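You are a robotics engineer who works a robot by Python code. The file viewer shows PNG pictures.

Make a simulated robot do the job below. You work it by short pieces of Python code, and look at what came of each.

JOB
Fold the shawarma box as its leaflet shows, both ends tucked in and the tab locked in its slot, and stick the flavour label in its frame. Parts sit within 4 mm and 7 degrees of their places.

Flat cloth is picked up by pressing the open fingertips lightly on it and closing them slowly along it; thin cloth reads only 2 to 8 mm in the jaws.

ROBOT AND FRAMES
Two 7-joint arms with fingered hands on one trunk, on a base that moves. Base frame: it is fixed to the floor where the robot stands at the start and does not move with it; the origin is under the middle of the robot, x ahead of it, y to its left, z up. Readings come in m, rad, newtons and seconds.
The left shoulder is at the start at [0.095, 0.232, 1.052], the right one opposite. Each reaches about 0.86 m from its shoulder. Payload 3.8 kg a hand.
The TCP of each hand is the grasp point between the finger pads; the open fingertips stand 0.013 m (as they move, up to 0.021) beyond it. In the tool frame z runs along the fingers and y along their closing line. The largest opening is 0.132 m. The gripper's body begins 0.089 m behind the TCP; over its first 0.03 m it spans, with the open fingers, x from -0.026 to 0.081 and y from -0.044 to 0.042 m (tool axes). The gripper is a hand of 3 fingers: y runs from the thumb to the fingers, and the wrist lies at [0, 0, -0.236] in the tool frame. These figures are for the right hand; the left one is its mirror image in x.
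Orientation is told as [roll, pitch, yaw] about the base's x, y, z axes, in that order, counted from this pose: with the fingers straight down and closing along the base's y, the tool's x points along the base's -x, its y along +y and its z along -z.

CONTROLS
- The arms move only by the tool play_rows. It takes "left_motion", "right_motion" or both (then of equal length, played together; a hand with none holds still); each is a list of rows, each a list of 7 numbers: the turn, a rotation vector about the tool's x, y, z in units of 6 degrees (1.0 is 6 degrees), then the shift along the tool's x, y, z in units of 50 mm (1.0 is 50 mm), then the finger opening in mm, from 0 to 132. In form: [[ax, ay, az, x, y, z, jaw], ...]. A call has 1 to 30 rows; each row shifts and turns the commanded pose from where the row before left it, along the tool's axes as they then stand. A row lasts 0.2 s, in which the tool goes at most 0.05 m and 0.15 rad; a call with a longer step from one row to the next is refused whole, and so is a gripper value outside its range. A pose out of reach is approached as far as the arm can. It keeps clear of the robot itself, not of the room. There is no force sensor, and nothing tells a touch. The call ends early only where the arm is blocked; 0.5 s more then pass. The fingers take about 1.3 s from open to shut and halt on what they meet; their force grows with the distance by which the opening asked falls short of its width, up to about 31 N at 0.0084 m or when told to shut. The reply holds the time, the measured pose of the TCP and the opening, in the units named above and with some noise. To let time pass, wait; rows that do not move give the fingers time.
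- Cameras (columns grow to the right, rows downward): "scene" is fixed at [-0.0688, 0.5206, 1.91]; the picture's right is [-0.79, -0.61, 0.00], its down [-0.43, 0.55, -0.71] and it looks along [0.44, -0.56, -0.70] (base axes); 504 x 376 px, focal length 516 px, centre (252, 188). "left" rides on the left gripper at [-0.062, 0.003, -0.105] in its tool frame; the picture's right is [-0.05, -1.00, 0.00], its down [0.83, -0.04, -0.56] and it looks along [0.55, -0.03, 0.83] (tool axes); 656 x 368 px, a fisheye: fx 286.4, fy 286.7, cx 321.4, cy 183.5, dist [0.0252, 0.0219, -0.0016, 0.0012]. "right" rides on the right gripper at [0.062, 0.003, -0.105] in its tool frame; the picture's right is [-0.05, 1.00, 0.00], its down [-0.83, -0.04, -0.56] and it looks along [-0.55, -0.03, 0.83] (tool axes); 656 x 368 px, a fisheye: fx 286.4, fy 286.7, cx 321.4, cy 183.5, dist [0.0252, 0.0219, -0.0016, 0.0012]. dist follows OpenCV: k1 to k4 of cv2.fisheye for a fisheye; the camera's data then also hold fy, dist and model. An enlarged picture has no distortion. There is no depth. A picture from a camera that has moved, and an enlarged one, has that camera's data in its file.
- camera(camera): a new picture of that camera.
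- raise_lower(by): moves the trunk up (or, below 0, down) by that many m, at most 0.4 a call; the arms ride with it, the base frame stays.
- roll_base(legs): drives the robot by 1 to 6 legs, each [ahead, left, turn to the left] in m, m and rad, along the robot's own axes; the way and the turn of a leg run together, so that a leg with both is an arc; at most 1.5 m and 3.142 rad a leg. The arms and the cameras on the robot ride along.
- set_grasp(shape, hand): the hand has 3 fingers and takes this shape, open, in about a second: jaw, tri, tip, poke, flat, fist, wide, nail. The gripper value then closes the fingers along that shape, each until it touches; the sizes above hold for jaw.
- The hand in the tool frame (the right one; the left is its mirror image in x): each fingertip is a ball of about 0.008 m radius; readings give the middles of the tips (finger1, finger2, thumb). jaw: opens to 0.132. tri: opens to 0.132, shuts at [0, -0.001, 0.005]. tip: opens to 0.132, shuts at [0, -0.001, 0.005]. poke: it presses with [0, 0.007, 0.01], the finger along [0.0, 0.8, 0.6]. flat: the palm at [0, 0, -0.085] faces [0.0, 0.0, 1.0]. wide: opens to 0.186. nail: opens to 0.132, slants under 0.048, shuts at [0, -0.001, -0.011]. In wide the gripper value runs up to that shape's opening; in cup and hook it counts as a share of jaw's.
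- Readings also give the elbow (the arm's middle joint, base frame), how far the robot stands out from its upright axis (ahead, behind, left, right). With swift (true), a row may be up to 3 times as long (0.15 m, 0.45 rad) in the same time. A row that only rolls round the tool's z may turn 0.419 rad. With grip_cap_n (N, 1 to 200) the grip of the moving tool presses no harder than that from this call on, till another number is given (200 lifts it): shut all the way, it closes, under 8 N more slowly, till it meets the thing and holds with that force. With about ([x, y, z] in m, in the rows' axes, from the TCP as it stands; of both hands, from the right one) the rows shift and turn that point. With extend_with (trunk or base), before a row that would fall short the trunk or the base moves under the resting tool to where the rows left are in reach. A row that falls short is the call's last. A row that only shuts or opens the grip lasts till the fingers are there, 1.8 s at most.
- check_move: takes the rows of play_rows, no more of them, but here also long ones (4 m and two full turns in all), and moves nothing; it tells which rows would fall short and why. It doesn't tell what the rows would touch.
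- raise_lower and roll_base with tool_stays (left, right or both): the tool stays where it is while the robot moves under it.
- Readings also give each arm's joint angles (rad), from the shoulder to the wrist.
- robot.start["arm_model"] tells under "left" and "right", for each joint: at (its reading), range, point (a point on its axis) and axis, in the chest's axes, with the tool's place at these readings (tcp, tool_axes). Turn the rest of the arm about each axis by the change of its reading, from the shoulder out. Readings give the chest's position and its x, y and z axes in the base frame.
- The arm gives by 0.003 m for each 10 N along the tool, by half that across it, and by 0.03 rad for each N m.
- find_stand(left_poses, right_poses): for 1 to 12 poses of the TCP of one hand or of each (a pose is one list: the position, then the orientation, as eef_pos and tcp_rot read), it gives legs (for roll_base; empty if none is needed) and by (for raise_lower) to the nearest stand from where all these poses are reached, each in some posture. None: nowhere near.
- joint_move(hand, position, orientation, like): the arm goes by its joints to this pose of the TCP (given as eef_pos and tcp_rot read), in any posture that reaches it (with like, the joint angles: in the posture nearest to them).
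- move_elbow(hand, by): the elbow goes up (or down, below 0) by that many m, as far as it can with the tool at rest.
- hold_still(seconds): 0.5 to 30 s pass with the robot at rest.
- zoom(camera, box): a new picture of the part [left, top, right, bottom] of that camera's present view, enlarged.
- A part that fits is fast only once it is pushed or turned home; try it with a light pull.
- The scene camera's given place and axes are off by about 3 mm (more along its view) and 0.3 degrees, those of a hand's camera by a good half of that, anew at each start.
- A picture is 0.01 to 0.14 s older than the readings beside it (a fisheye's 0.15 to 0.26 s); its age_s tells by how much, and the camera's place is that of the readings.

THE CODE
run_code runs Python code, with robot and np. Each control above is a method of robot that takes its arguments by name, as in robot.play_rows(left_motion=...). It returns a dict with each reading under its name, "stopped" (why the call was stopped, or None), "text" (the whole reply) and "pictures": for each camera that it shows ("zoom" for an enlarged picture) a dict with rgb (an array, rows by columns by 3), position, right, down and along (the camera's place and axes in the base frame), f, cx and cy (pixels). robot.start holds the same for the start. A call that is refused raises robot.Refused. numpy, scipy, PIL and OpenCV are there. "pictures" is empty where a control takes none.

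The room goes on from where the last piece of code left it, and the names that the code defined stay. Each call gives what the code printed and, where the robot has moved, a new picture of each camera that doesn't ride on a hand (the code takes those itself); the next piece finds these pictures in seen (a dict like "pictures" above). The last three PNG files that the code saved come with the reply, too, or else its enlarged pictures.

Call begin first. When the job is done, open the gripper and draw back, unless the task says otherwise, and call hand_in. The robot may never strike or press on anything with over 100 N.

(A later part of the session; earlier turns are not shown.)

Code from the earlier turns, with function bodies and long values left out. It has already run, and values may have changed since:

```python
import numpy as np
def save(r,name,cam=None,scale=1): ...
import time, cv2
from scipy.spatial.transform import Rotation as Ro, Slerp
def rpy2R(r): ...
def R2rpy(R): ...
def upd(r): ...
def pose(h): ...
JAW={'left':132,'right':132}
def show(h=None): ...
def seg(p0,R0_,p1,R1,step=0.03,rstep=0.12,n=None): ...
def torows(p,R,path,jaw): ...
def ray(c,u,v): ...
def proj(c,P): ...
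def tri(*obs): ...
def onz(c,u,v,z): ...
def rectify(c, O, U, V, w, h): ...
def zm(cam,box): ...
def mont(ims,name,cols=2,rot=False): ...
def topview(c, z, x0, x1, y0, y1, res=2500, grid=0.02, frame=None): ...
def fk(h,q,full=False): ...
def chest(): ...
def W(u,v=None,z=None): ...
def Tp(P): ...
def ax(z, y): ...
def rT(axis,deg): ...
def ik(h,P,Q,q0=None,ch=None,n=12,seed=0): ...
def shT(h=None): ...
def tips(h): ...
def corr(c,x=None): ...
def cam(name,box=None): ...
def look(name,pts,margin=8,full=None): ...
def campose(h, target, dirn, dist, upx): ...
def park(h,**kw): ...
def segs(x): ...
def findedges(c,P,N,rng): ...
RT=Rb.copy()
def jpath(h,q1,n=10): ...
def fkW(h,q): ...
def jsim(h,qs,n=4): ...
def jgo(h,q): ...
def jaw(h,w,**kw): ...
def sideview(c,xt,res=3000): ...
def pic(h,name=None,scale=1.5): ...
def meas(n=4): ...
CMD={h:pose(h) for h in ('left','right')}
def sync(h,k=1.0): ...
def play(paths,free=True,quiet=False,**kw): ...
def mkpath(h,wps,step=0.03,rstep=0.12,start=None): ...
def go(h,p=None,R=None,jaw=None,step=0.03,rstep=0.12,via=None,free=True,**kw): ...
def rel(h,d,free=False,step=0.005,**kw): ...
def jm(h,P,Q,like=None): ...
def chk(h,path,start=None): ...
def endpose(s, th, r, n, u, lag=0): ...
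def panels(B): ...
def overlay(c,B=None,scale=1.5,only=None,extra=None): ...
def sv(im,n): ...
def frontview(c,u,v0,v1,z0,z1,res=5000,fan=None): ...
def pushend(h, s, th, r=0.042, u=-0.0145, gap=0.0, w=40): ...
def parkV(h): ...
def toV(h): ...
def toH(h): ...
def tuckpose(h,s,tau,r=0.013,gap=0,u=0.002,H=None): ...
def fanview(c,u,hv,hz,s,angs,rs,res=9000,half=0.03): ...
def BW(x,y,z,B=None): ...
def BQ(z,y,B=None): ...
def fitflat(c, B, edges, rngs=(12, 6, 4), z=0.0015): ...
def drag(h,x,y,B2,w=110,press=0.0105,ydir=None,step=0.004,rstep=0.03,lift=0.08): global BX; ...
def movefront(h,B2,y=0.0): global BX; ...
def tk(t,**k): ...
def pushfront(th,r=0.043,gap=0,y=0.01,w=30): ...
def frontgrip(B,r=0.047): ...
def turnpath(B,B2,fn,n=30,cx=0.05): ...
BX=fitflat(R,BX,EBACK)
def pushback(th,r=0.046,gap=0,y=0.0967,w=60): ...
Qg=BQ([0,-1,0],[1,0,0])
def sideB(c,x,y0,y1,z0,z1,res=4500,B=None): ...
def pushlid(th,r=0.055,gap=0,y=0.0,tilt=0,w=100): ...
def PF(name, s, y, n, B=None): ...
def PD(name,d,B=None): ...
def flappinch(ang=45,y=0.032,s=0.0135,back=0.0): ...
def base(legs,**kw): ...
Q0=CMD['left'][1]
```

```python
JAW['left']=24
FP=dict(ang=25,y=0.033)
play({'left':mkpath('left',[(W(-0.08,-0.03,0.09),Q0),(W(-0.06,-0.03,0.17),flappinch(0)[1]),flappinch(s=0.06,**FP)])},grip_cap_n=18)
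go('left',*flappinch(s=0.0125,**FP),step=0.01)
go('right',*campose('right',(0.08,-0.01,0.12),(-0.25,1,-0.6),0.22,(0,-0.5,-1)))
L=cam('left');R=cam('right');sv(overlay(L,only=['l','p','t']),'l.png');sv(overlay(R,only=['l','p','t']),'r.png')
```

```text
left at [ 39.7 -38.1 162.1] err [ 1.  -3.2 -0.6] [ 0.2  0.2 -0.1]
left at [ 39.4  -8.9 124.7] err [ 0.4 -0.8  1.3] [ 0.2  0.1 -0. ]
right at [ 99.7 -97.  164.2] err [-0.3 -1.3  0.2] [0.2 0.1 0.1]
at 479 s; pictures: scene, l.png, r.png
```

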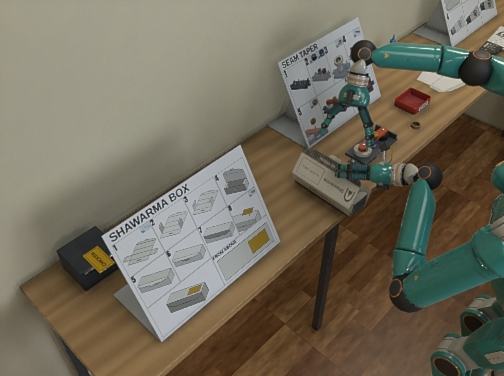

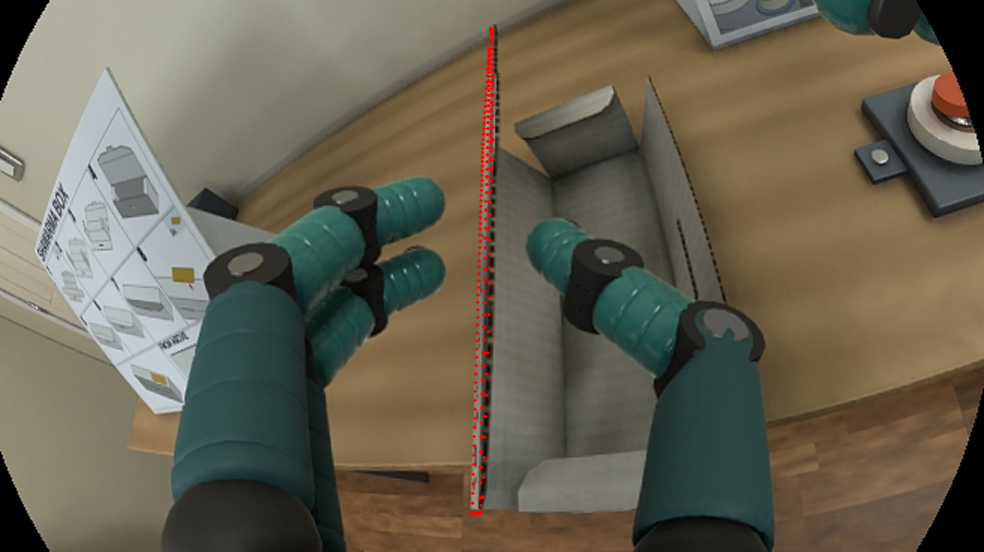

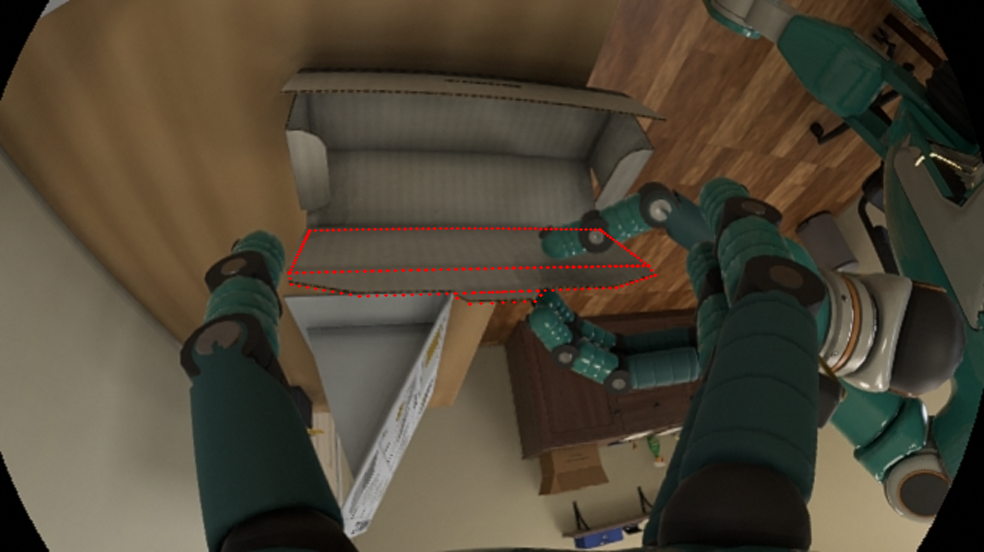

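```python
P,Q=CMD['left']; Q2=Q@Ro.from_rotvec([-np.radians(4),0,0]).as_matrix()
go('left',P+Q[:,2]*0.005-Q2[:,2]*0.005-Q[:,1]*0.001,Q2)
jaw('left',0,grip_cap_n=17); print(np.round(tips('left')*1000,1).tolist())
tabpts=np.array([PF('p',s,y,n) for s in (0.0,0.045) for y in (-0.035,0.045) for n in (-0.012,0.015)])
L=cam('left');Lz=look('left',tabpts,full=L);Rz=look('right',tabpts)
mont([overlay(Lz,only=['p','t'],scale=1),overlay(Rz,only=['p','t'],scale=1)],'a.png'); sv(overlay(L),'l.png')
```

```text
left at [ 39.6 -10.6 123.4] err [ 0.5 -1.1  0.4] [-0.1 -0.1 -0.1]
[[49.1, -11.2, 132.7], [39.1, 2.1, 116.2], [42.4, -16.7, 117.4]]
at 481 s; pictures: scene, a.png, l.png
```

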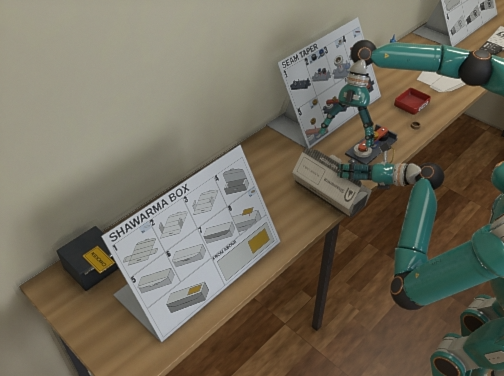

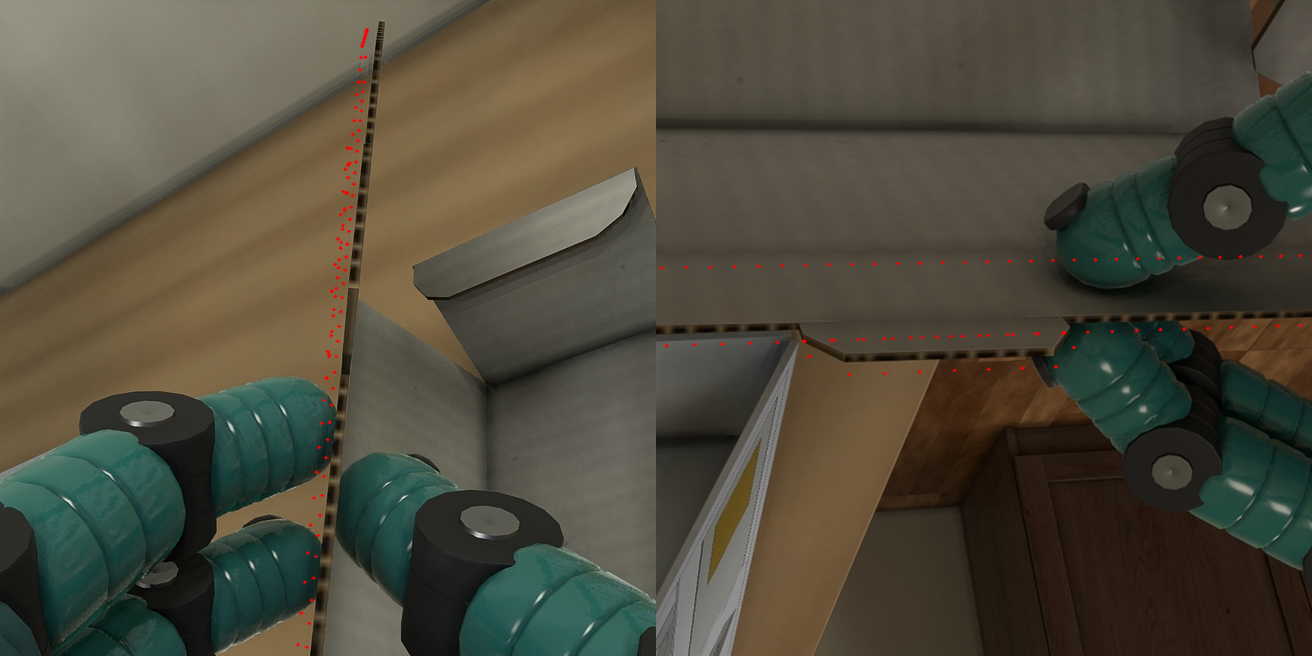

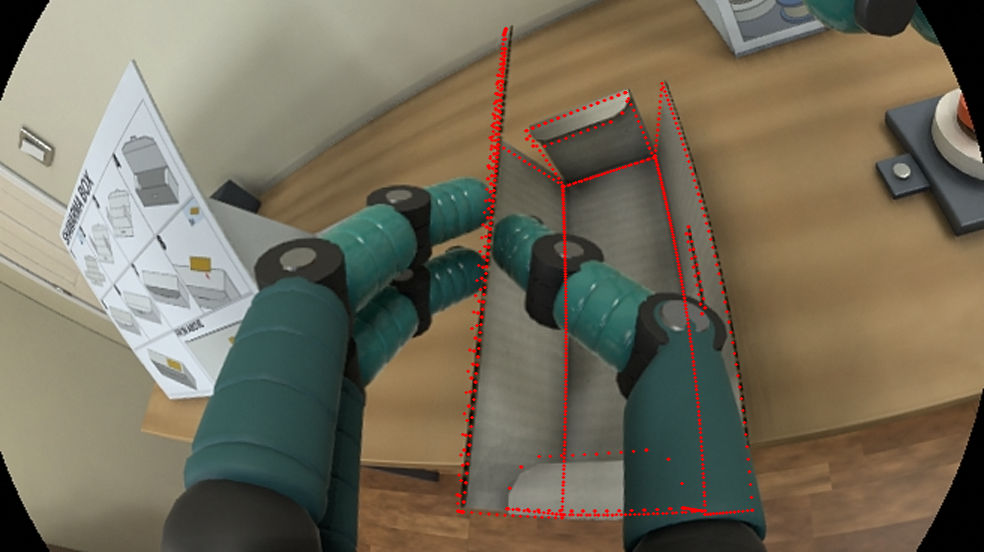

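```python
Pc,e=tri((Lz,353,289),(Rz,396,353)); o,Rp=panels(BX)[1]['p']
dl=Rp.T@(Tp(Pc)-o); print('tab corner in flap frame',dl*1000,e)
HT=PF('p',0.0283+(dl[0]-0.0393),0,dl[2]+0.00075)   # tab hinge on the inner face
fs,fy,fn=PD('p',[1,0,0]),PD('p',[0,1,0]),PD('p',[0,0,1])
def tabpush(tau,r=0.0075,gap=0,y=0.003,tilt=None,w=100):
    t=np.radians(tau); d=fs*np.cos(t)+fn*np.sin(t); n=fs*np.sin(t)-fn*np.cos(t)
    c=HT+y*fy+r*d+(0.0095+gap)*n
    a=np.radians(22+0.1*tau if tilt is None else tilt)
    Q=rT([0,1,0],10)@BQ([np.sin(a),0,-np.cos(a)],[-np.cos(a),0,-np.sin(a)])
    return c-Q@np.array([0,-(w/2000+0.0088),0.004]),Q
P,Q=tabpush(0,gap=0.008); print(Tp(P),RT.T@Q[:,2],Tp(P-0.236*Q[:,2]))
P2,Q2=tabpush(140); print(Tp(P2),RT.T@Q2[:,2],Tp(P2-0.236*Q2[:,2]))
chk('right',[(P+[0,0,0.05],Q),(P,Q),(P2,Q2)])
```

```text
tab corner in flap frame [39.3052 15.19    2.5918] [0.0002, 0.0002]
[ 0.0697 -0.0648  0.131 ] [-0.1565  0.3746 -0.9139] [ 0.1067 -0.1532  0.3466]
[ 0.0673 -0.0792  0.0956] [-0.1334  0.5877 -0.798 ] [ 0.0988 -0.2179  0.2839]
['every row is in reach', 'right fingertips at the last pose, as now bent (base frame): [[0.397, -0.611, 0.848], [0.373, -0.607, 0.852], [0.415, -0.492, 0.937]]']
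at 481 s; pictures: scene
```

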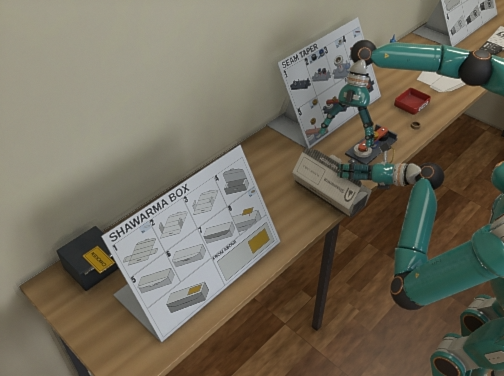

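```python
go('right',P,Q,jaw=100,via=[(P+[0,0,0.06],Q)],step=0.015)
print(np.round(tips('right')*1000,1).tolist(),np.round(Tp(HT)*1000,1))
def tabview(c,y=0.021,res=12000,half=0.02):
    O=HT+y*fy+fs*half-fn*half
    im=rectify(c,O,fn*2*half,-fs*2*half,int(2*half*res),int(2*half*res)).copy()
    for a in range(0,166,15):
        for r in (0,0.005,0.011):
            q=(int((half+r*np.sin(np.radians(a)))*res),int((half-r*np.cos(np.radians(a)))*res)); cv2.circle(im,q,2,(255,0,0),-1)
        cv2.putText(im,str(a),(q[0]+3,q[1]),0,.4,(255,0,0),1)
    return im
def tabshot():
    return look('left',np.array([HT+a*fs+b*fn+c*fy for a in (-.02,.02) for b in (-.02,.02) for c in (-.021,.021)]),margin=2)
A0=tabshot()
play({'right':[tabpush(0,gap=0.004),tabpush(0,gap=0.002)]+[tabpush(t) for t in np.arange(0,46,7.5)]},free=False)
A1=tabshot()
play({'right':[tabpush(t) for t in np.arange(52.5,91,7.5)]},free=False)
A2=tabshot()
mont([cv2.resize(a['rgb'],None,fx=.66,fy=.66) for a in (A0,A1,A2)],'a.png',cols=3); mont([tabview(a) for a in (A0,A1,A2)],'b.png',cols=3)
```

```text
right at [ 71.2 -64.5 130.3] err [ 1.5  0.3 -0.7] [0.  0.1 0.1]
[[77.5, -116.1, 102.4], [55.4, -117.0, 106.4], [75.1, -8.9, 148.5]] [ 76.5 -19.1 132.8]
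right at [ 69.4 -79.1 122.1] err [ 0.6 -0.1  0.7] [-0.1 -0.3 -0.2]
right at [ 70.  -82.8 111.1] err [2.  0.3 0.9] [ 0.3 -0.  -0.2]
at 489 s; pictures: scene, a.png, b.png
```

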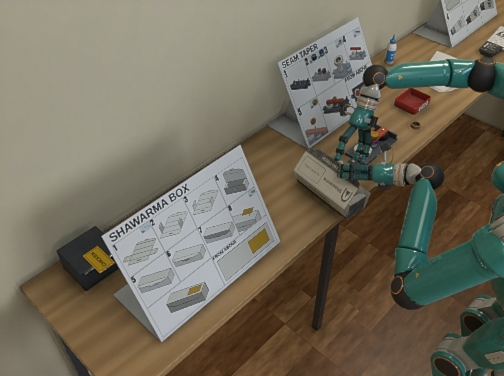

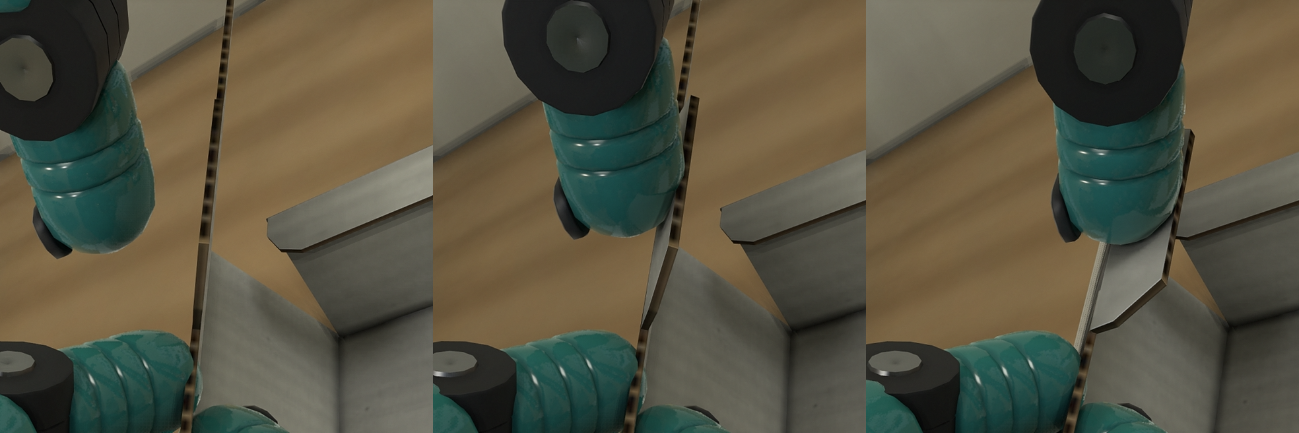

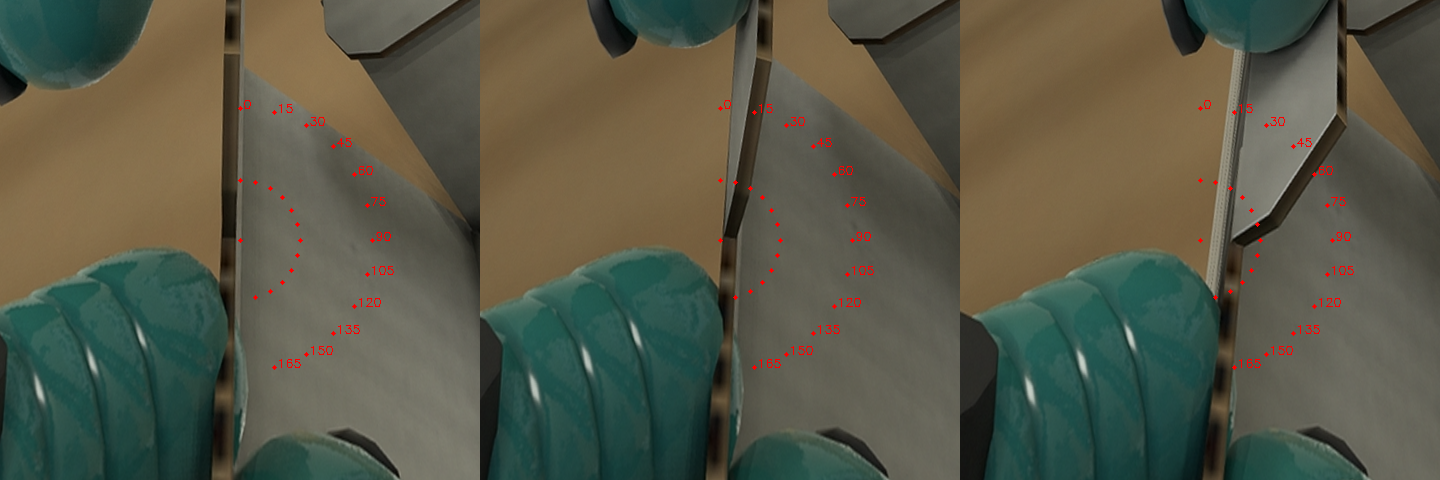

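```python
def ball(n,s,tilt=31,y=0.003,w=100):
    c=HT+y*fy+fs*s/1000+fn*n/1000; a=np.radians(tilt)
    Q=rT([0,1,0],10)@BQ([np.sin(a),0,-np.cos(a)],[-np.cos(a),0,-np.sin(a)])
    return c-Q@np.array([0,-(w/2000+0.0088),0.004]),Q
def ballnow():
    d=W(tips('right')[2])-HT; return np.round([d@fn*1000,d@fs*1000,d@fy*1000],1)
print(ballnow())
play({'right':[ball(9,9.5),ball(10.5,9),ball(11.5,8.3)]},free=False);print(ballnow())
A1=tabshot()
play({'right':[ball(12.3,7.2),ball(13,6),ball(13.3,5.2)]},free=False);print(ballnow())
A2=tabshot()
mont([cv2.resize(a['rgb'],None,fx=.8,fy=.8) for a in (A1,A2)],'a.png',cols=2); mont([tabview(a) for a in (A1,A2)],'b.png',cols=2)
```

```text
[ 5.5 10.5  1.1]
right at [ 67.6 -85.4 109.1] err [-0.4  0.2  2.2] [ 0.4 -0.1 -0.2]
[10.8 10.1  3.5]
right at [ 69.7 -84.3 105.9] err [1.8 1.1 2.6] [ 0.6 -0.2 -0.4]
[9.6 7.4 1.1]
at 490 s; pictures: scene, a.png, b.png
```

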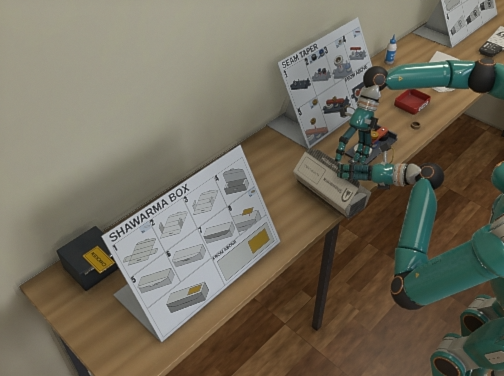

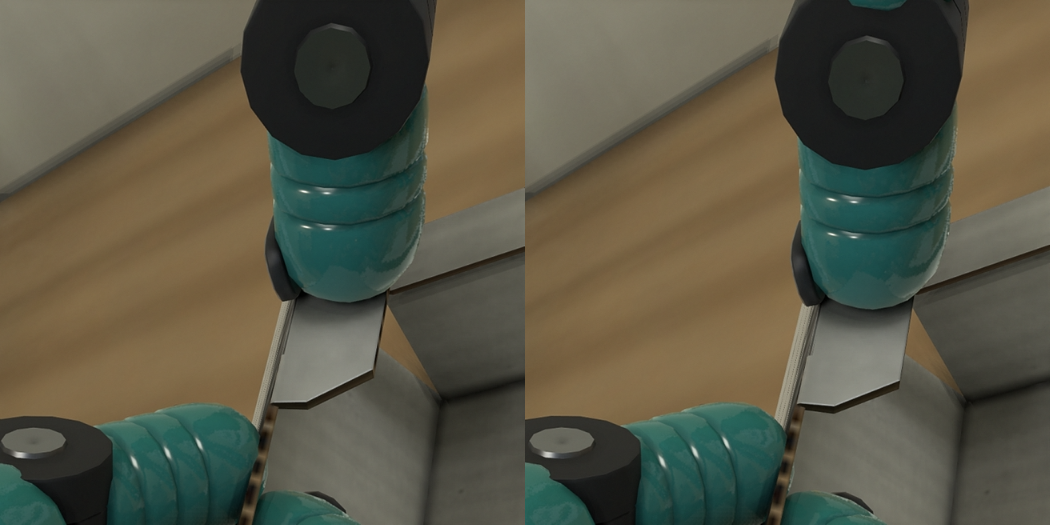

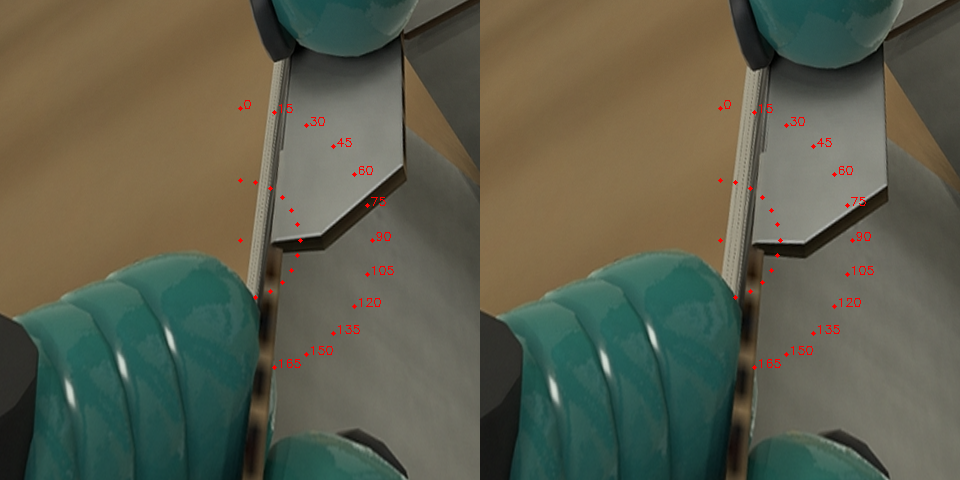

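```python
play({'right':[ball(14.5,6.5),ball(15.5,6.5),ball(16,6.0)]},free=False);print(ballnow())
A1=tabshot()
play({'right':[ball(16.5,5),ball(16.8,4),ball(17,3)]},free=False);print(ballnow())
A2=tabshot()
mont([cv2.resize(a['rgb'],None,fx=.8,fy=.8) for a in (A1,A2)],'a.png',cols=2); mont([tabview(a) for a in (A1,A2)],'b.png',cols=2)
```

```text
right at [ 69.4 -86.7 105.1] err [1.5 1.4 2.6] [ 0.6 -0.2 -0.4]
[12.1  8.1  1.4]
right at [ 69.5 -84.8 103.7] err [1.5 2.4 4.3] [ 0.9 -0.1 -0.3]
[11.3  6.2  1.4]
at 492 s; pictures: scene, a.png, b.png
```

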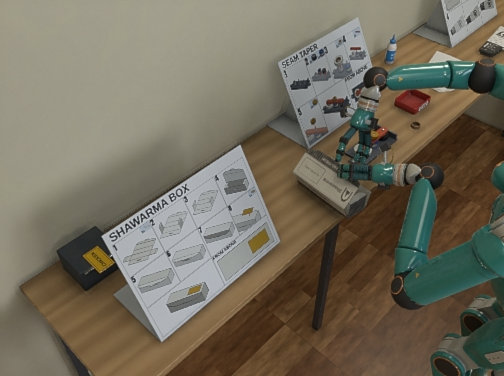

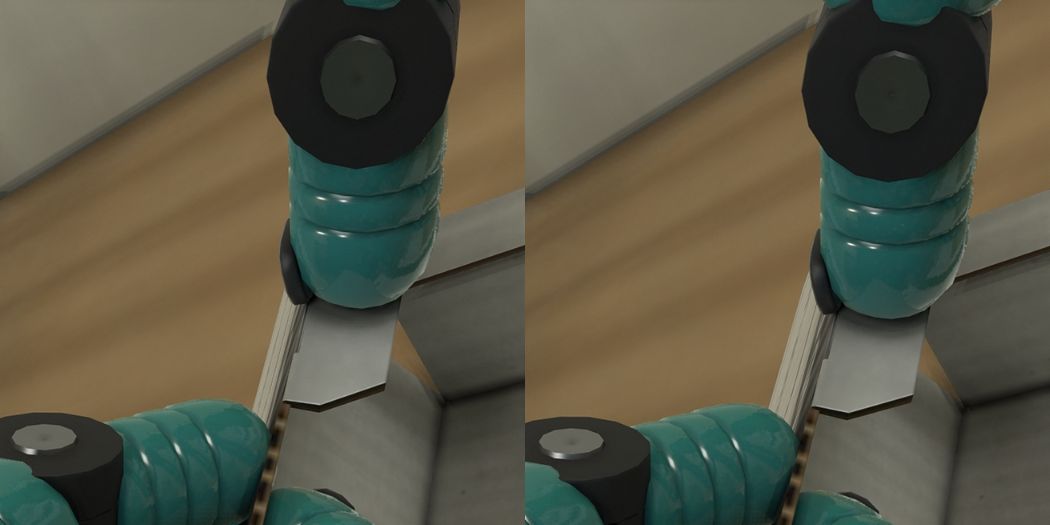

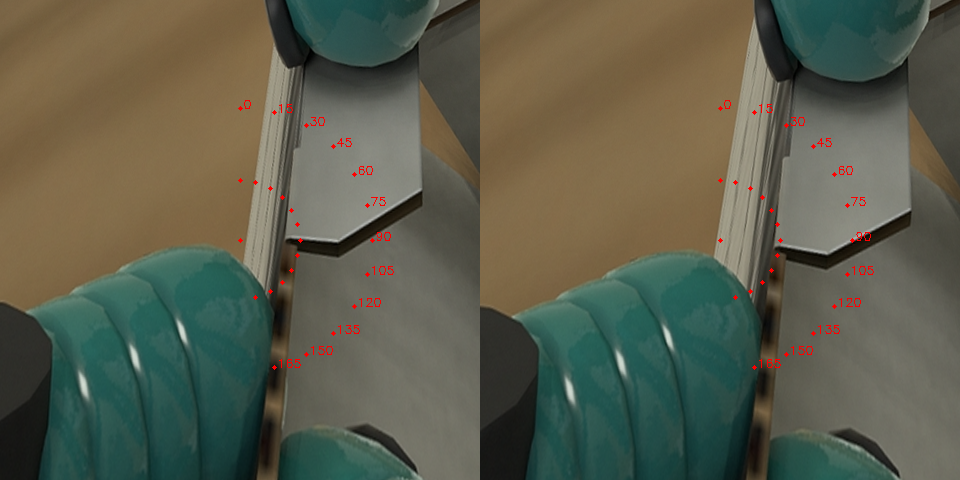

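```python
play({'right':[ball(14,6),ball(11,9),ball(8,12),ball(5,16),ball(3,22),ball(3,30),ball(3,40)]},free=False);print(ballnow())
A1=tabshot()
mont([cv2.resize(A1['rgb'],None,fx=.73,fy=.73),tabview(A1)],'a.png'); sv(overlay(cam('left')),'l.png'); print(np.round(tips('left')*1000,1).tolist())
```

```text
right at [ 67.8 -96.8 136.8] err [-0.1 -0.3 -1.1] [-0.1 -0.1 -0.3]
[ 4.3 39.1  2.7]
[[48.4, -10.1, 132.8], [38.0, 0.8, 115.4], [42.7, -15.2, 116.2]]
at 494 s; pictures: scene, a.png, l.png
```

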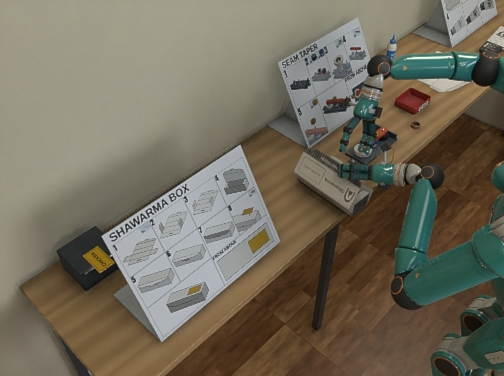

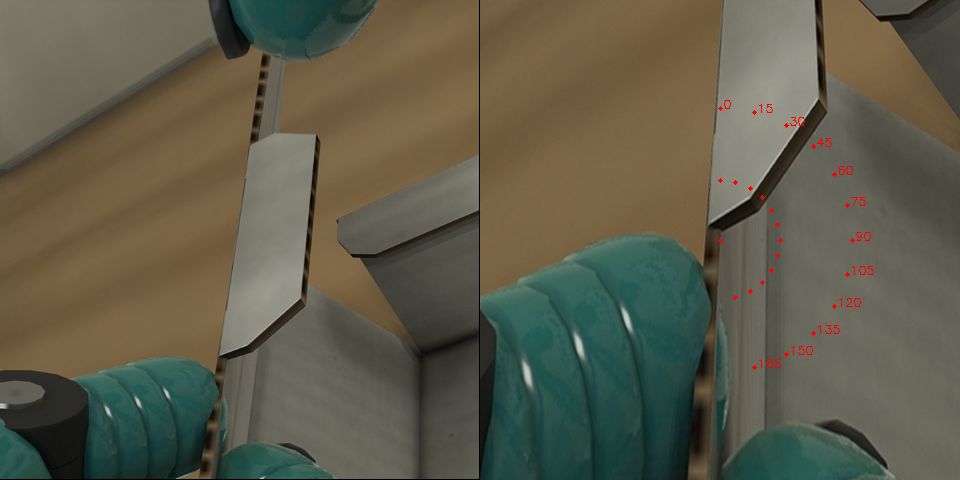

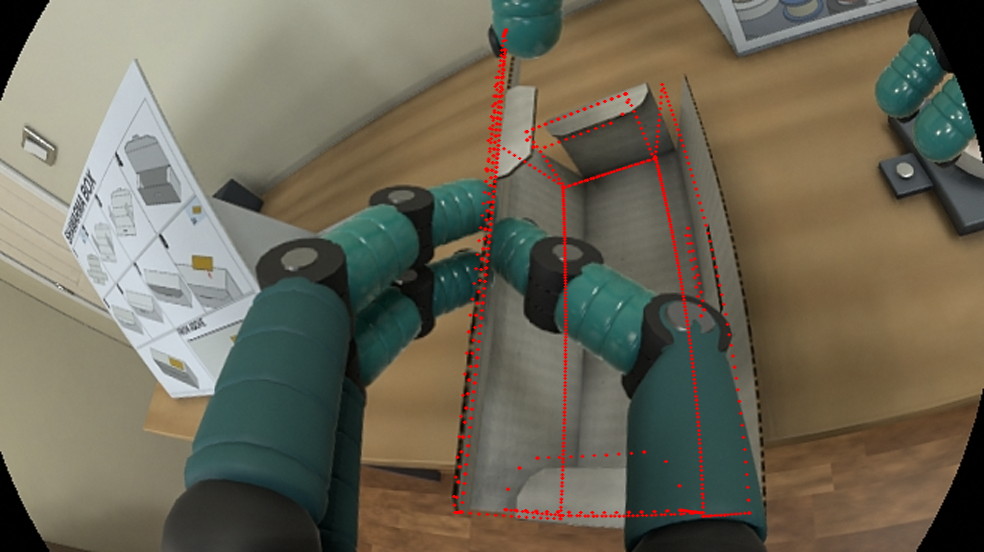

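```python
def fball(n,s,tilt,y=-0.002,w=100):
    c=HT+y*fy+fs*s/1000+fn*n/1000; a=np.radians(tilt)
    Q=BQ([np.sin(a),0,-np.cos(a)],[-np.cos(a),0,-np.sin(a)])
    return c-Q@np.array([0,w/2000+0.0085,0.005]),Q
def fb(tau,r=8.0,gap=0,dn=0,ds=0):
    t=np.radians(tau); return fball(r*np.sin(t)-(9.5+gap)*np.cos(t)+dn, r*np.cos(t)+(9.5+gap)*np.sin(t)+ds, -8+(tau-58)*0.33)
def fnow():
    d=np.array([W(t)-HT for t in tips('right')[:2]]); return np.round(np.c_[d@fn,d@fs,d@fy]*1000,1).tolist()
P,Q=fb(58,gap=8)
chk('right',[(CMD['right'][0]+[0,0,0.07],CMD['right'][1]),(P+[0,0,0.05],Q),(P,Q),fb(135)])
go('right',P,Q,via=[(CMD['right'][0]+[0,0,0.07],None),(P+[0,0,0.05],Q)],step=0.015); print(fnow())
A0=tabshot()
play({'right':[fb(58,gap=4),fb(58,gap=2)]+[fb(t,dn=1) for t in np.arange(60,106,7.5)]},free=False); print(fnow())
A1=tabshot()
mont([cv2.resize(a['rgb'],None,fx=.8,fy=.8) for a in (A0,A1)],'a.png',cols=2); mont([tabview(a) for a in (A0,A1)],'b.png',cols=2)
```

```text
['right hand would fall short: row 2, 3, 4 (row 2: the arm is stretched; short by 0.052 m and 0.279 rad; another posture of the arm reaches the last pose; with extend_with the robot looks for a place from which the rows are in reach)', 'right fingertips at the last pose, as now bent (base frame): [[0.428, -0.506, 0.929], [0.404, -0.504, 0.929], [0.43, -0.394, 0.965]]']
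!! ['right hand out of reach, approached as far as the arm can: row 11 (row 11: the arm is stretched; short by 0.008 m and 0.035 rad)']
right at [ 74.3 -20.2 201.8] err [ -4.8 -51.1  55. ] [15.   3.6 -1.3]
[[16.3, 78.9, -7.9], [15.9, 80.9, 14.5]]
Traceback (most recent call last):
  File "code77", line 14, in <module>
    play({'right':[fb(58,gap=4),fb(58,gap=2)]+[fb(t,dn=1) for t in np.arange(60,106,7.5)]},free=False); print(fnow())
    ~~~~^^^^^^^^^^^^^^^^^^^^^^^^^^^^^^^^^^^^^^^^^^^^^^^^^^^^^^^^^^^^^^^^^^^^^^^^^^^^^^^^^^^^^^^^^^^^^^
  File "code27", line 12, in play
    r=upd(robot.play_rows(**{h+'_motion':rows[h][i:i+30] for h in rows},**kw))
          ~~~~~~~~~~~~~~~^^^^^^^^^^^^^^^^^^^^^^^^^^^^^^^^^^^^^^^^^^^^^^^^^^^^
Refused: row 1 steps farther than a row can; nothing moved
at 497 s; pictures: scene, 488_zoom.png
```

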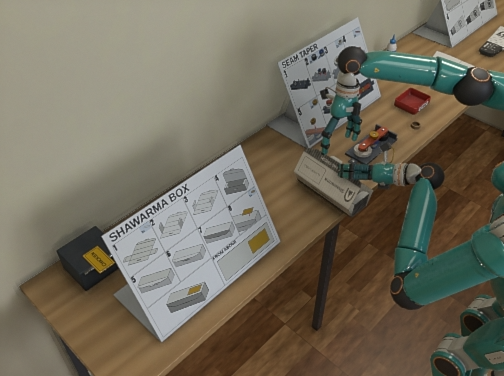

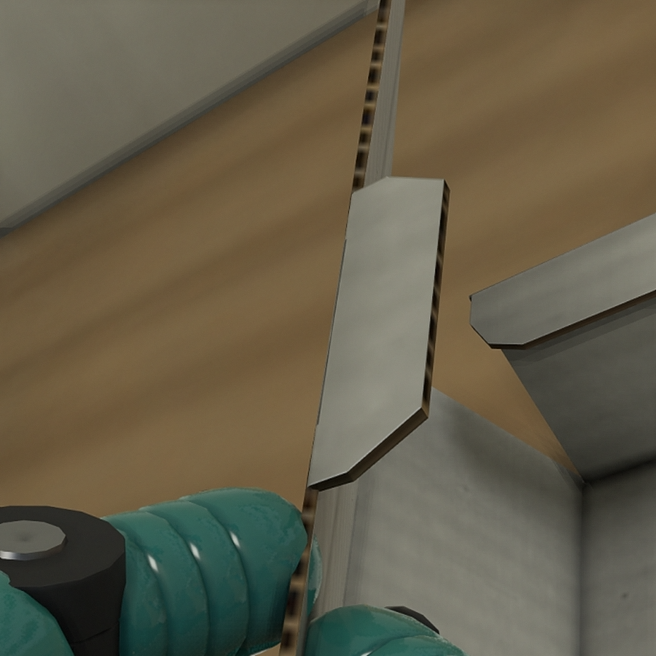

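```python
_play=play
class Short(Exception): pass
def play(paths,**kw):
    ok=_play(paths,**kw)
    if not ok: raise Short()
    return ok
shT('right')
def fb(tau,r=8.0,gap=0,dn=0,ds=0,tilt=14):
    t=np.radians(tau); return fball(r*np.sin(t)-(9.5+gap)*np.cos(t)+dn, r*np.cos(t)+(9.5+gap)*np.sin(t)+ds, tilt)
for tl in (6,10,14,18):
    P,Q=fb(58,gap=8,tilt=tl); print(tl); chk('right',[(P+[0,0,0.025],Q),(P,Q),fb(135,tilt=tl)])
```

```text
right T [ 74.3 -20.2 201.8] z [-0.064  0.122 -0.99 ] y [-0.034 -0.992 -0.12 ] w 0.0999 elb [-0.16 -0.21  0.4 ] q [ 2.12 -0.02 -1.45  0.19 -1.18  1.64 -0.87]
6
['right hand would fall short: row 1, 2, 3 (row 1: the arm is stretched; short by 0.049 m and 0.07 rad; the last pose is in reach with the trunk moved by -0.05 m; with extend_with the robot looks for a place from which the rows are in reach)', 'right fingertips at the last pose, as now bent (base frame): [[0.428, -0.505, 0.928], [0.404, -0.502, 0.928], [0.43, -0.388, 0.941]]']
10
['right hand would fall short: row 1, 2, 3 (row 1: the arm is stretched; short by 0.043 m and 0.087 rad; the last pose is in reach with the trunk moved by -0.05 m; with extend_with the robot looks for a place from which the rows are in reach)', 'right fingertips at the last pose, as now bent (base frame): [[0.428, -0.505, 0.928], [0.404, -0.502, 0.928], [0.43, -0.39, 0.949]]']
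14
['every row is in reach', 'right fingertips at the last pose, as now bent (base frame): [[0.428, -0.505, 0.928], [0.404, -0.502, 0.928], [0.43, -0.391, 0.957]]']
18
['every row is in reach', 'right fingertips at the last pose, as now bent (base frame): [[0.428, -0.505, 0.928], [0.404, -0.502, 0.928], [0.429, -0.394, 0.965]]']
at 497 s; pictures: scene
```

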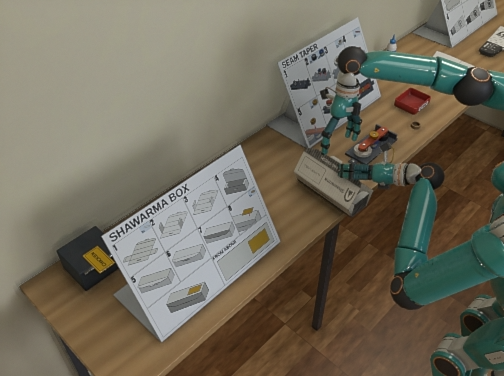

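```python
keep=dict(CMD)
r=base([[0.03,0.04,0]],tool_stays='both'); print(r['stopped']); shT()
print(np.round(tips('left')*1000,1).tolist())
A1=tabshot()
mont([cv2.resize(A1['rgb'],None,fx=.73,fy=.73),tabview(A1)],'a.png')
P,Q=fb(58,gap=8,tilt=0); chk('right',[(P+[0,0,0.025],Q),(P,Q),fb(135,tilt=15)])
```

```text
[-0.1324, -0.5216, -0.102] chest [-0.452 -0.104  0.347]
None
left T [ 39.7  -9.4 122.6] z [ 0.907  0.288 -0.307] y [-0.058  0.808  0.587] w 0.0002 elb [-0.28  0.17  0.05] q [ 0.69  0.24 -0.8   2.12  2.38  1.72 -1.23]
right T [ 74.6 -20.2 202.1] z [-0.063  0.12  -0.991] y [-0.035 -0.992 -0.118] w 0.0999 elb [-0.09 -0.29  0.42] q [ 2.02  0.37 -1.34  0.96 -1.29  1.55 -0.51]
[[48.8, -10.2, 132.9], [38.3, 2.4, 115.3], [43.2, -15.2, 116.3]]
['every row is in reach', 'right fingertips at the last pose, as now bent (base frame): [[0.428, -0.506, 0.928], [0.404, -0.503, 0.928], [0.43, -0.392, 0.959]]']
at 501 s; pictures: scene, a.png
```

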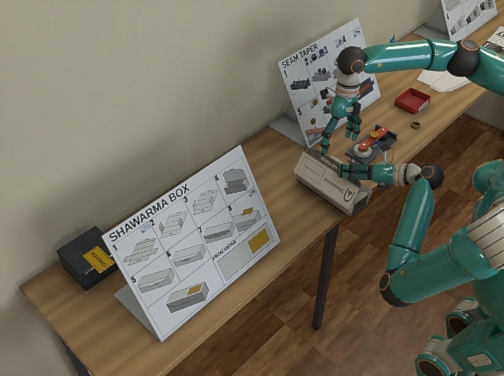

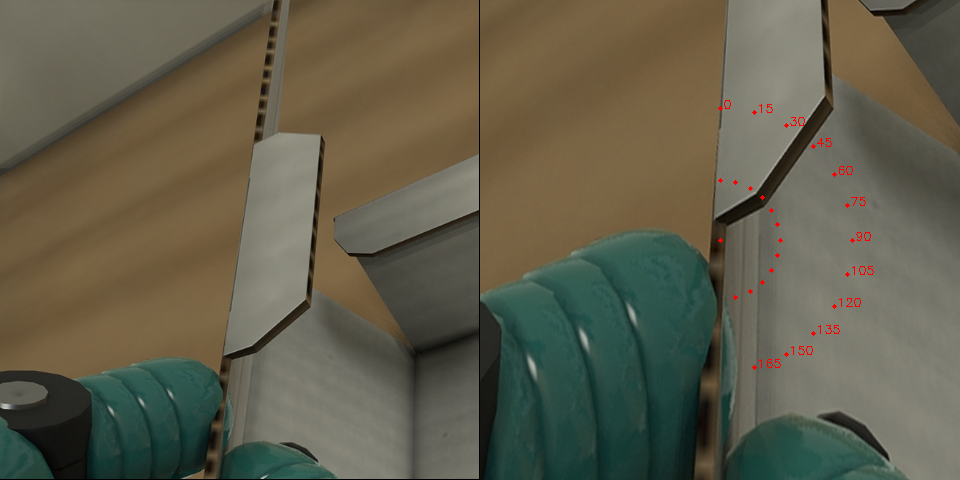

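```python
def fb(tau,r=8.0,gap=0,dn=0,ds=0):
    t=np.radians(tau); return fball(r*np.sin(t)-(9.5+gap)*np.cos(t)+dn, r*np.cos(t)+(9.5+gap)*np.sin(t)+ds, 0+(tau-58)*0.25)
P,Q=fb(58,gap=8)
go('right',P,Q,via=[(P+[0,0,0.035],Q)],step=0.012); print(fnow())
A0=tabshot()
play({'right':[fb(58,gap=4),fb(58,gap=2)]+[fb(t,dn=1) for t in np.arange(60,106,7.5)]},free=False); print(fnow())
A1=tabshot()
mont([cv2.resize(a['rgb'],None,fx=.8,fy=.8) for a in (A0,A1)],'a.png',cols=2); mont([tabview(a) for a in (A0,A1)],'b.png',cols=2)
```

```text
right at [ 80.4  31.4 153.2] err [ 1.3  0.6 -1.8] [0.1 0.1 0.1]
[[-2.6, 16.4, -15.1], [-2.0, 17.4, 7.4]]
right at [ 79.7  25.  149.8] err [0.7 1.1 0.6] [-0.4 -0.2  0.1]
[[9.0, 6.7, -14.5], [9.8, 7.6, 8.0]]
at 505 s; pictures: scene, a.png, b.png
```

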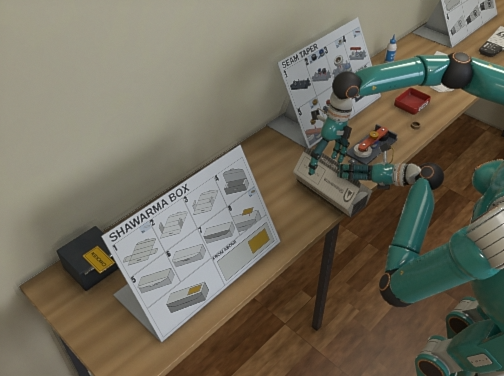

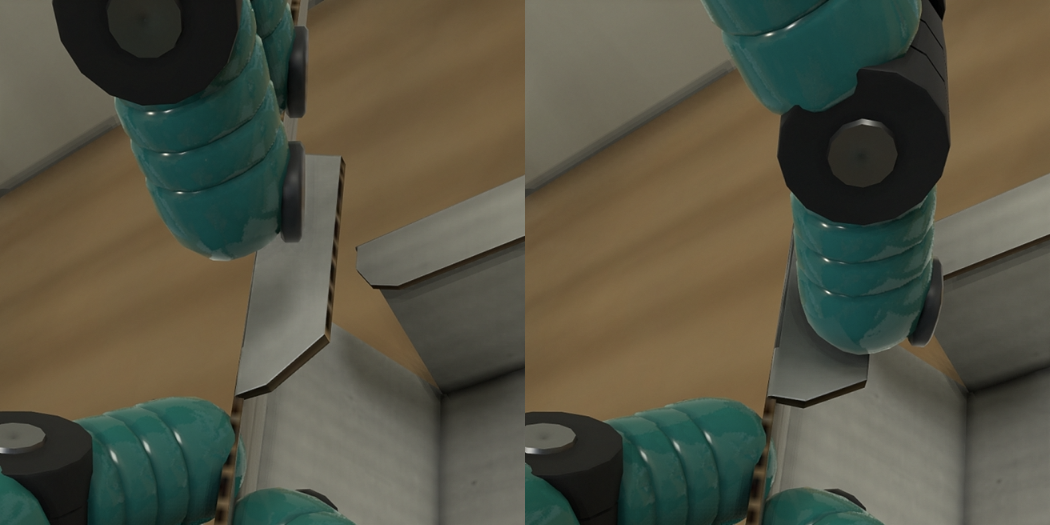

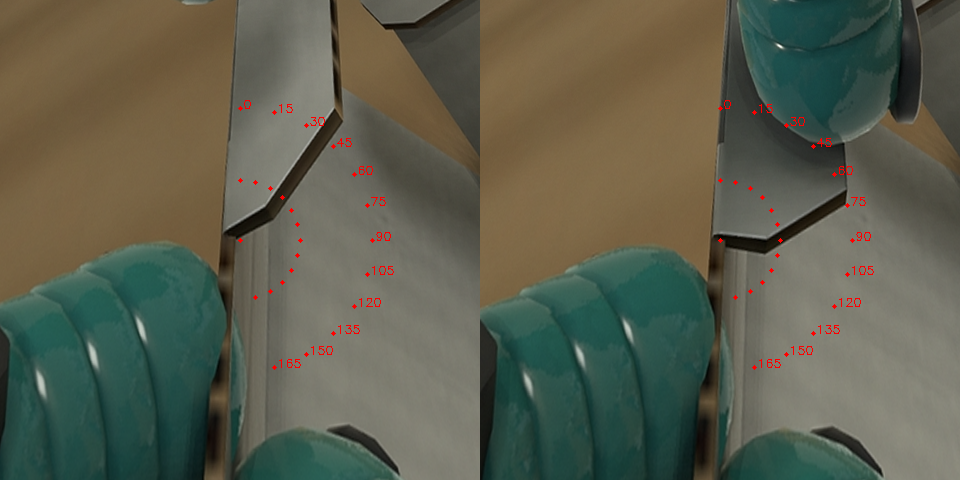

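```python
play({'right':[fb(t,r=7.5,dn=0.3,ds=-0.7) for t in (110,116,122,127,127)]},free=False); print(fnow())
A0=tabshot()
play({'right':[fb(t,r=7.5,dn=0,ds=-0.7) for t in (132,137,141,141)]},free=False); print(fnow())
A1=tabshot()
mont([cv2.resize(a['rgb'],None,fx=.8,fy=.8) for a in (A0,A1)],'a.png',cols=2); mont([tabview(a) for a in (A0,A1)],'b.png',cols=2)
```

```text
right at [ 79.4  24.5 150.2] err [0.5 0.5 0. ] [-0.1  0.  -0. ]
[[12.3, 0.9, -14.3], [11.6, 2.5, 8.4]]
right at [ 79.   25.3 151.2] err [0.1 1.1 0.2] [-0.2 -0.2 -0. ]
[[9.8, -0.2, -13.8], [11.0, -0.6, 8.7]]
at 508 s; pictures: scene, a.png, b.png
```

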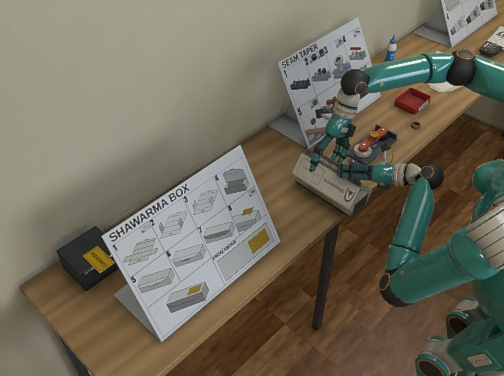

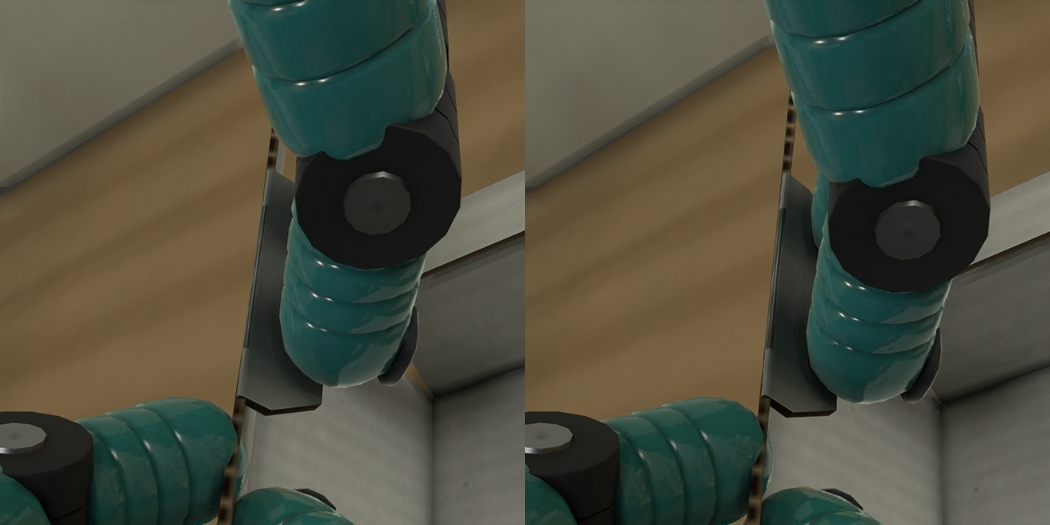

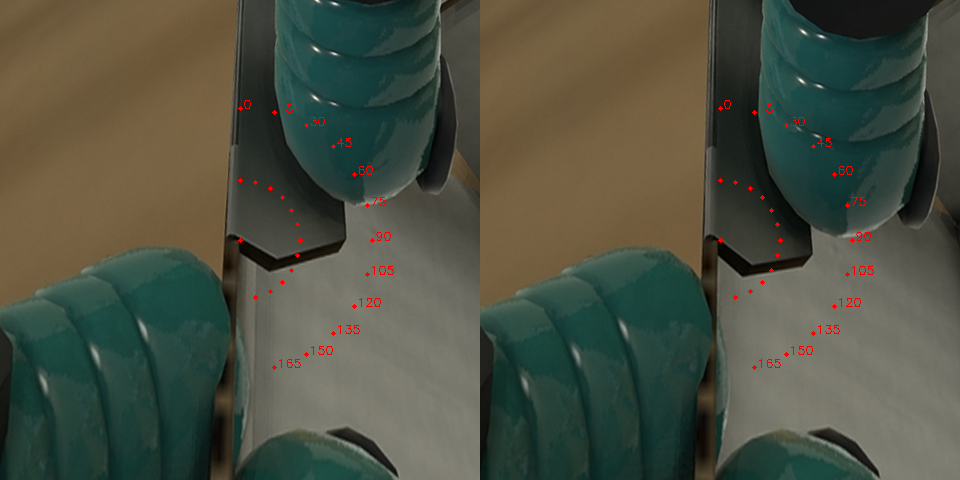

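```python
upd(robot.hold_still(seconds=3))
play({'right':[fb(t,r=7.5) for t in (132,122,112,102,92)]+[fb(85,gap=3),fb(85,gap=8),fb(85,gap=14)]},free=False); print(fnow())
A1=tabshot()
mont([cv2.resize(A1['rgb'],None,fx=1.1,fy=1.1),tabview(A1,res=18000)],'a.png')
```

```text
right at [ 80.3  21.  160.7] err [ 1.4  1.  -0.6] [-0.  -0.1  0.2]
[[4.0, 23.4, -15.3], [5.4, 23.4, 7.2]]
at 513 s; pictures: scene, a.png
```

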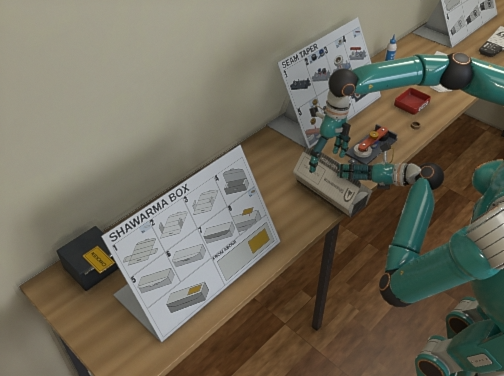

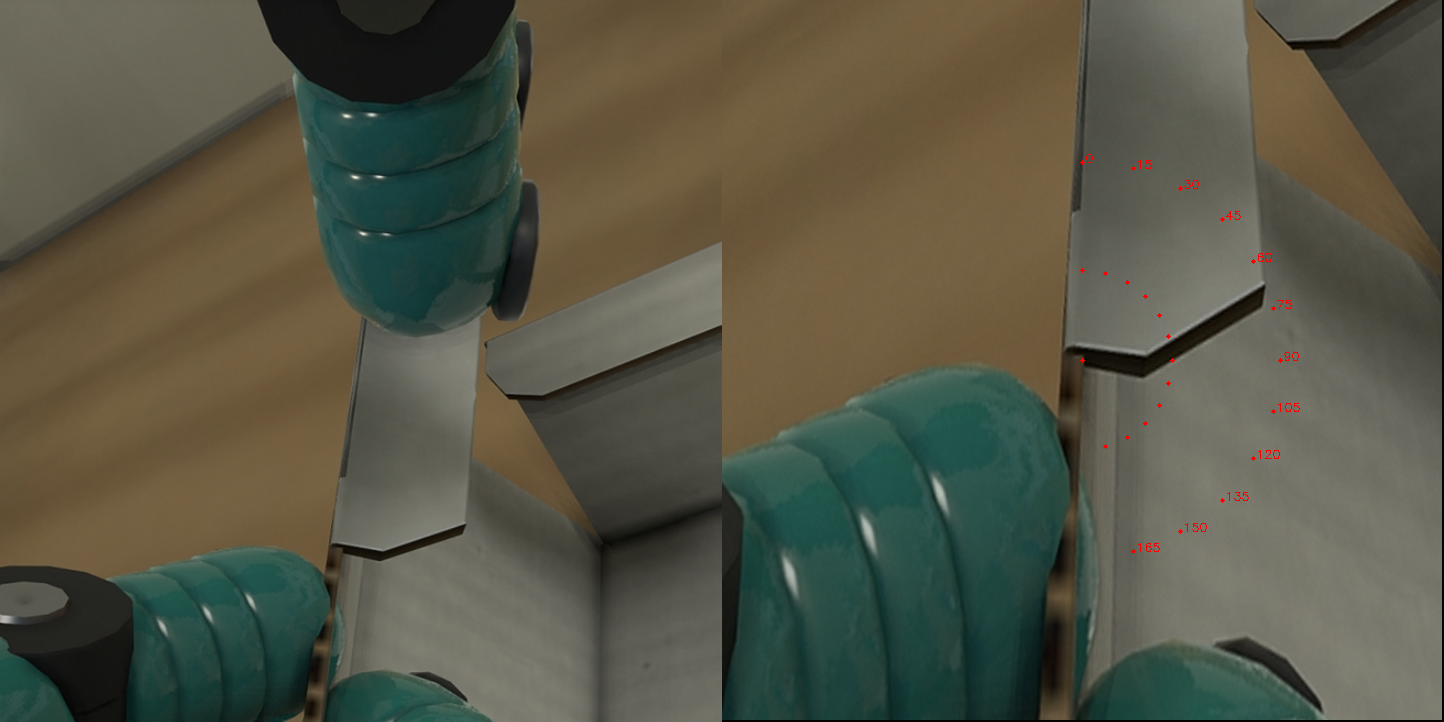

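```python
BX['t']=94
rel('right',[0,-0.02,0.04],free=True,step=0.02)
go('right',W(0.09,-0.16,0.22),ax([0,0.3,-1],[0,-1,0]))
jaw('left',26)
go('left',*flappinch(s=0.05,ang=25,y=0.05),step=0.01)
go('left',W(-0.07,0.0,0.15),Qg)
go('left',W(-0.10,0.005,0.075),Qg,jaw=112)
L=cam('left');sv(overlay(L),'l.png')
sv(frontview(L,BX['u']-0.1063,-0.11,0.11,-0.02,0.17,res=4000),'a.png')
```

```text
right at [ 80.2   1.5 201.3] err [1.2 1.5 0. ] [-0.  -0.1  0.2]
right at [  88.9 -159.3  218.4] err [-1.1  0.7 -1.6] [0.2 0.  0. ]
left at [ 21.8 -29.7 155.5] err [ 0.  -0.7  1.1] [ 0.1 -0.2  0.1]
left at [-69.5  -0.7 149.3] err [ 0.5 -0.7 -0.7] [-0.4  0.2 -0.2]
left at [-99.8   4.8  74.9] err [ 0.2 -0.2 -0.1] [-0.2  0.1 -0. ]
at 522 s; pictures: scene, l.png, a.png
```

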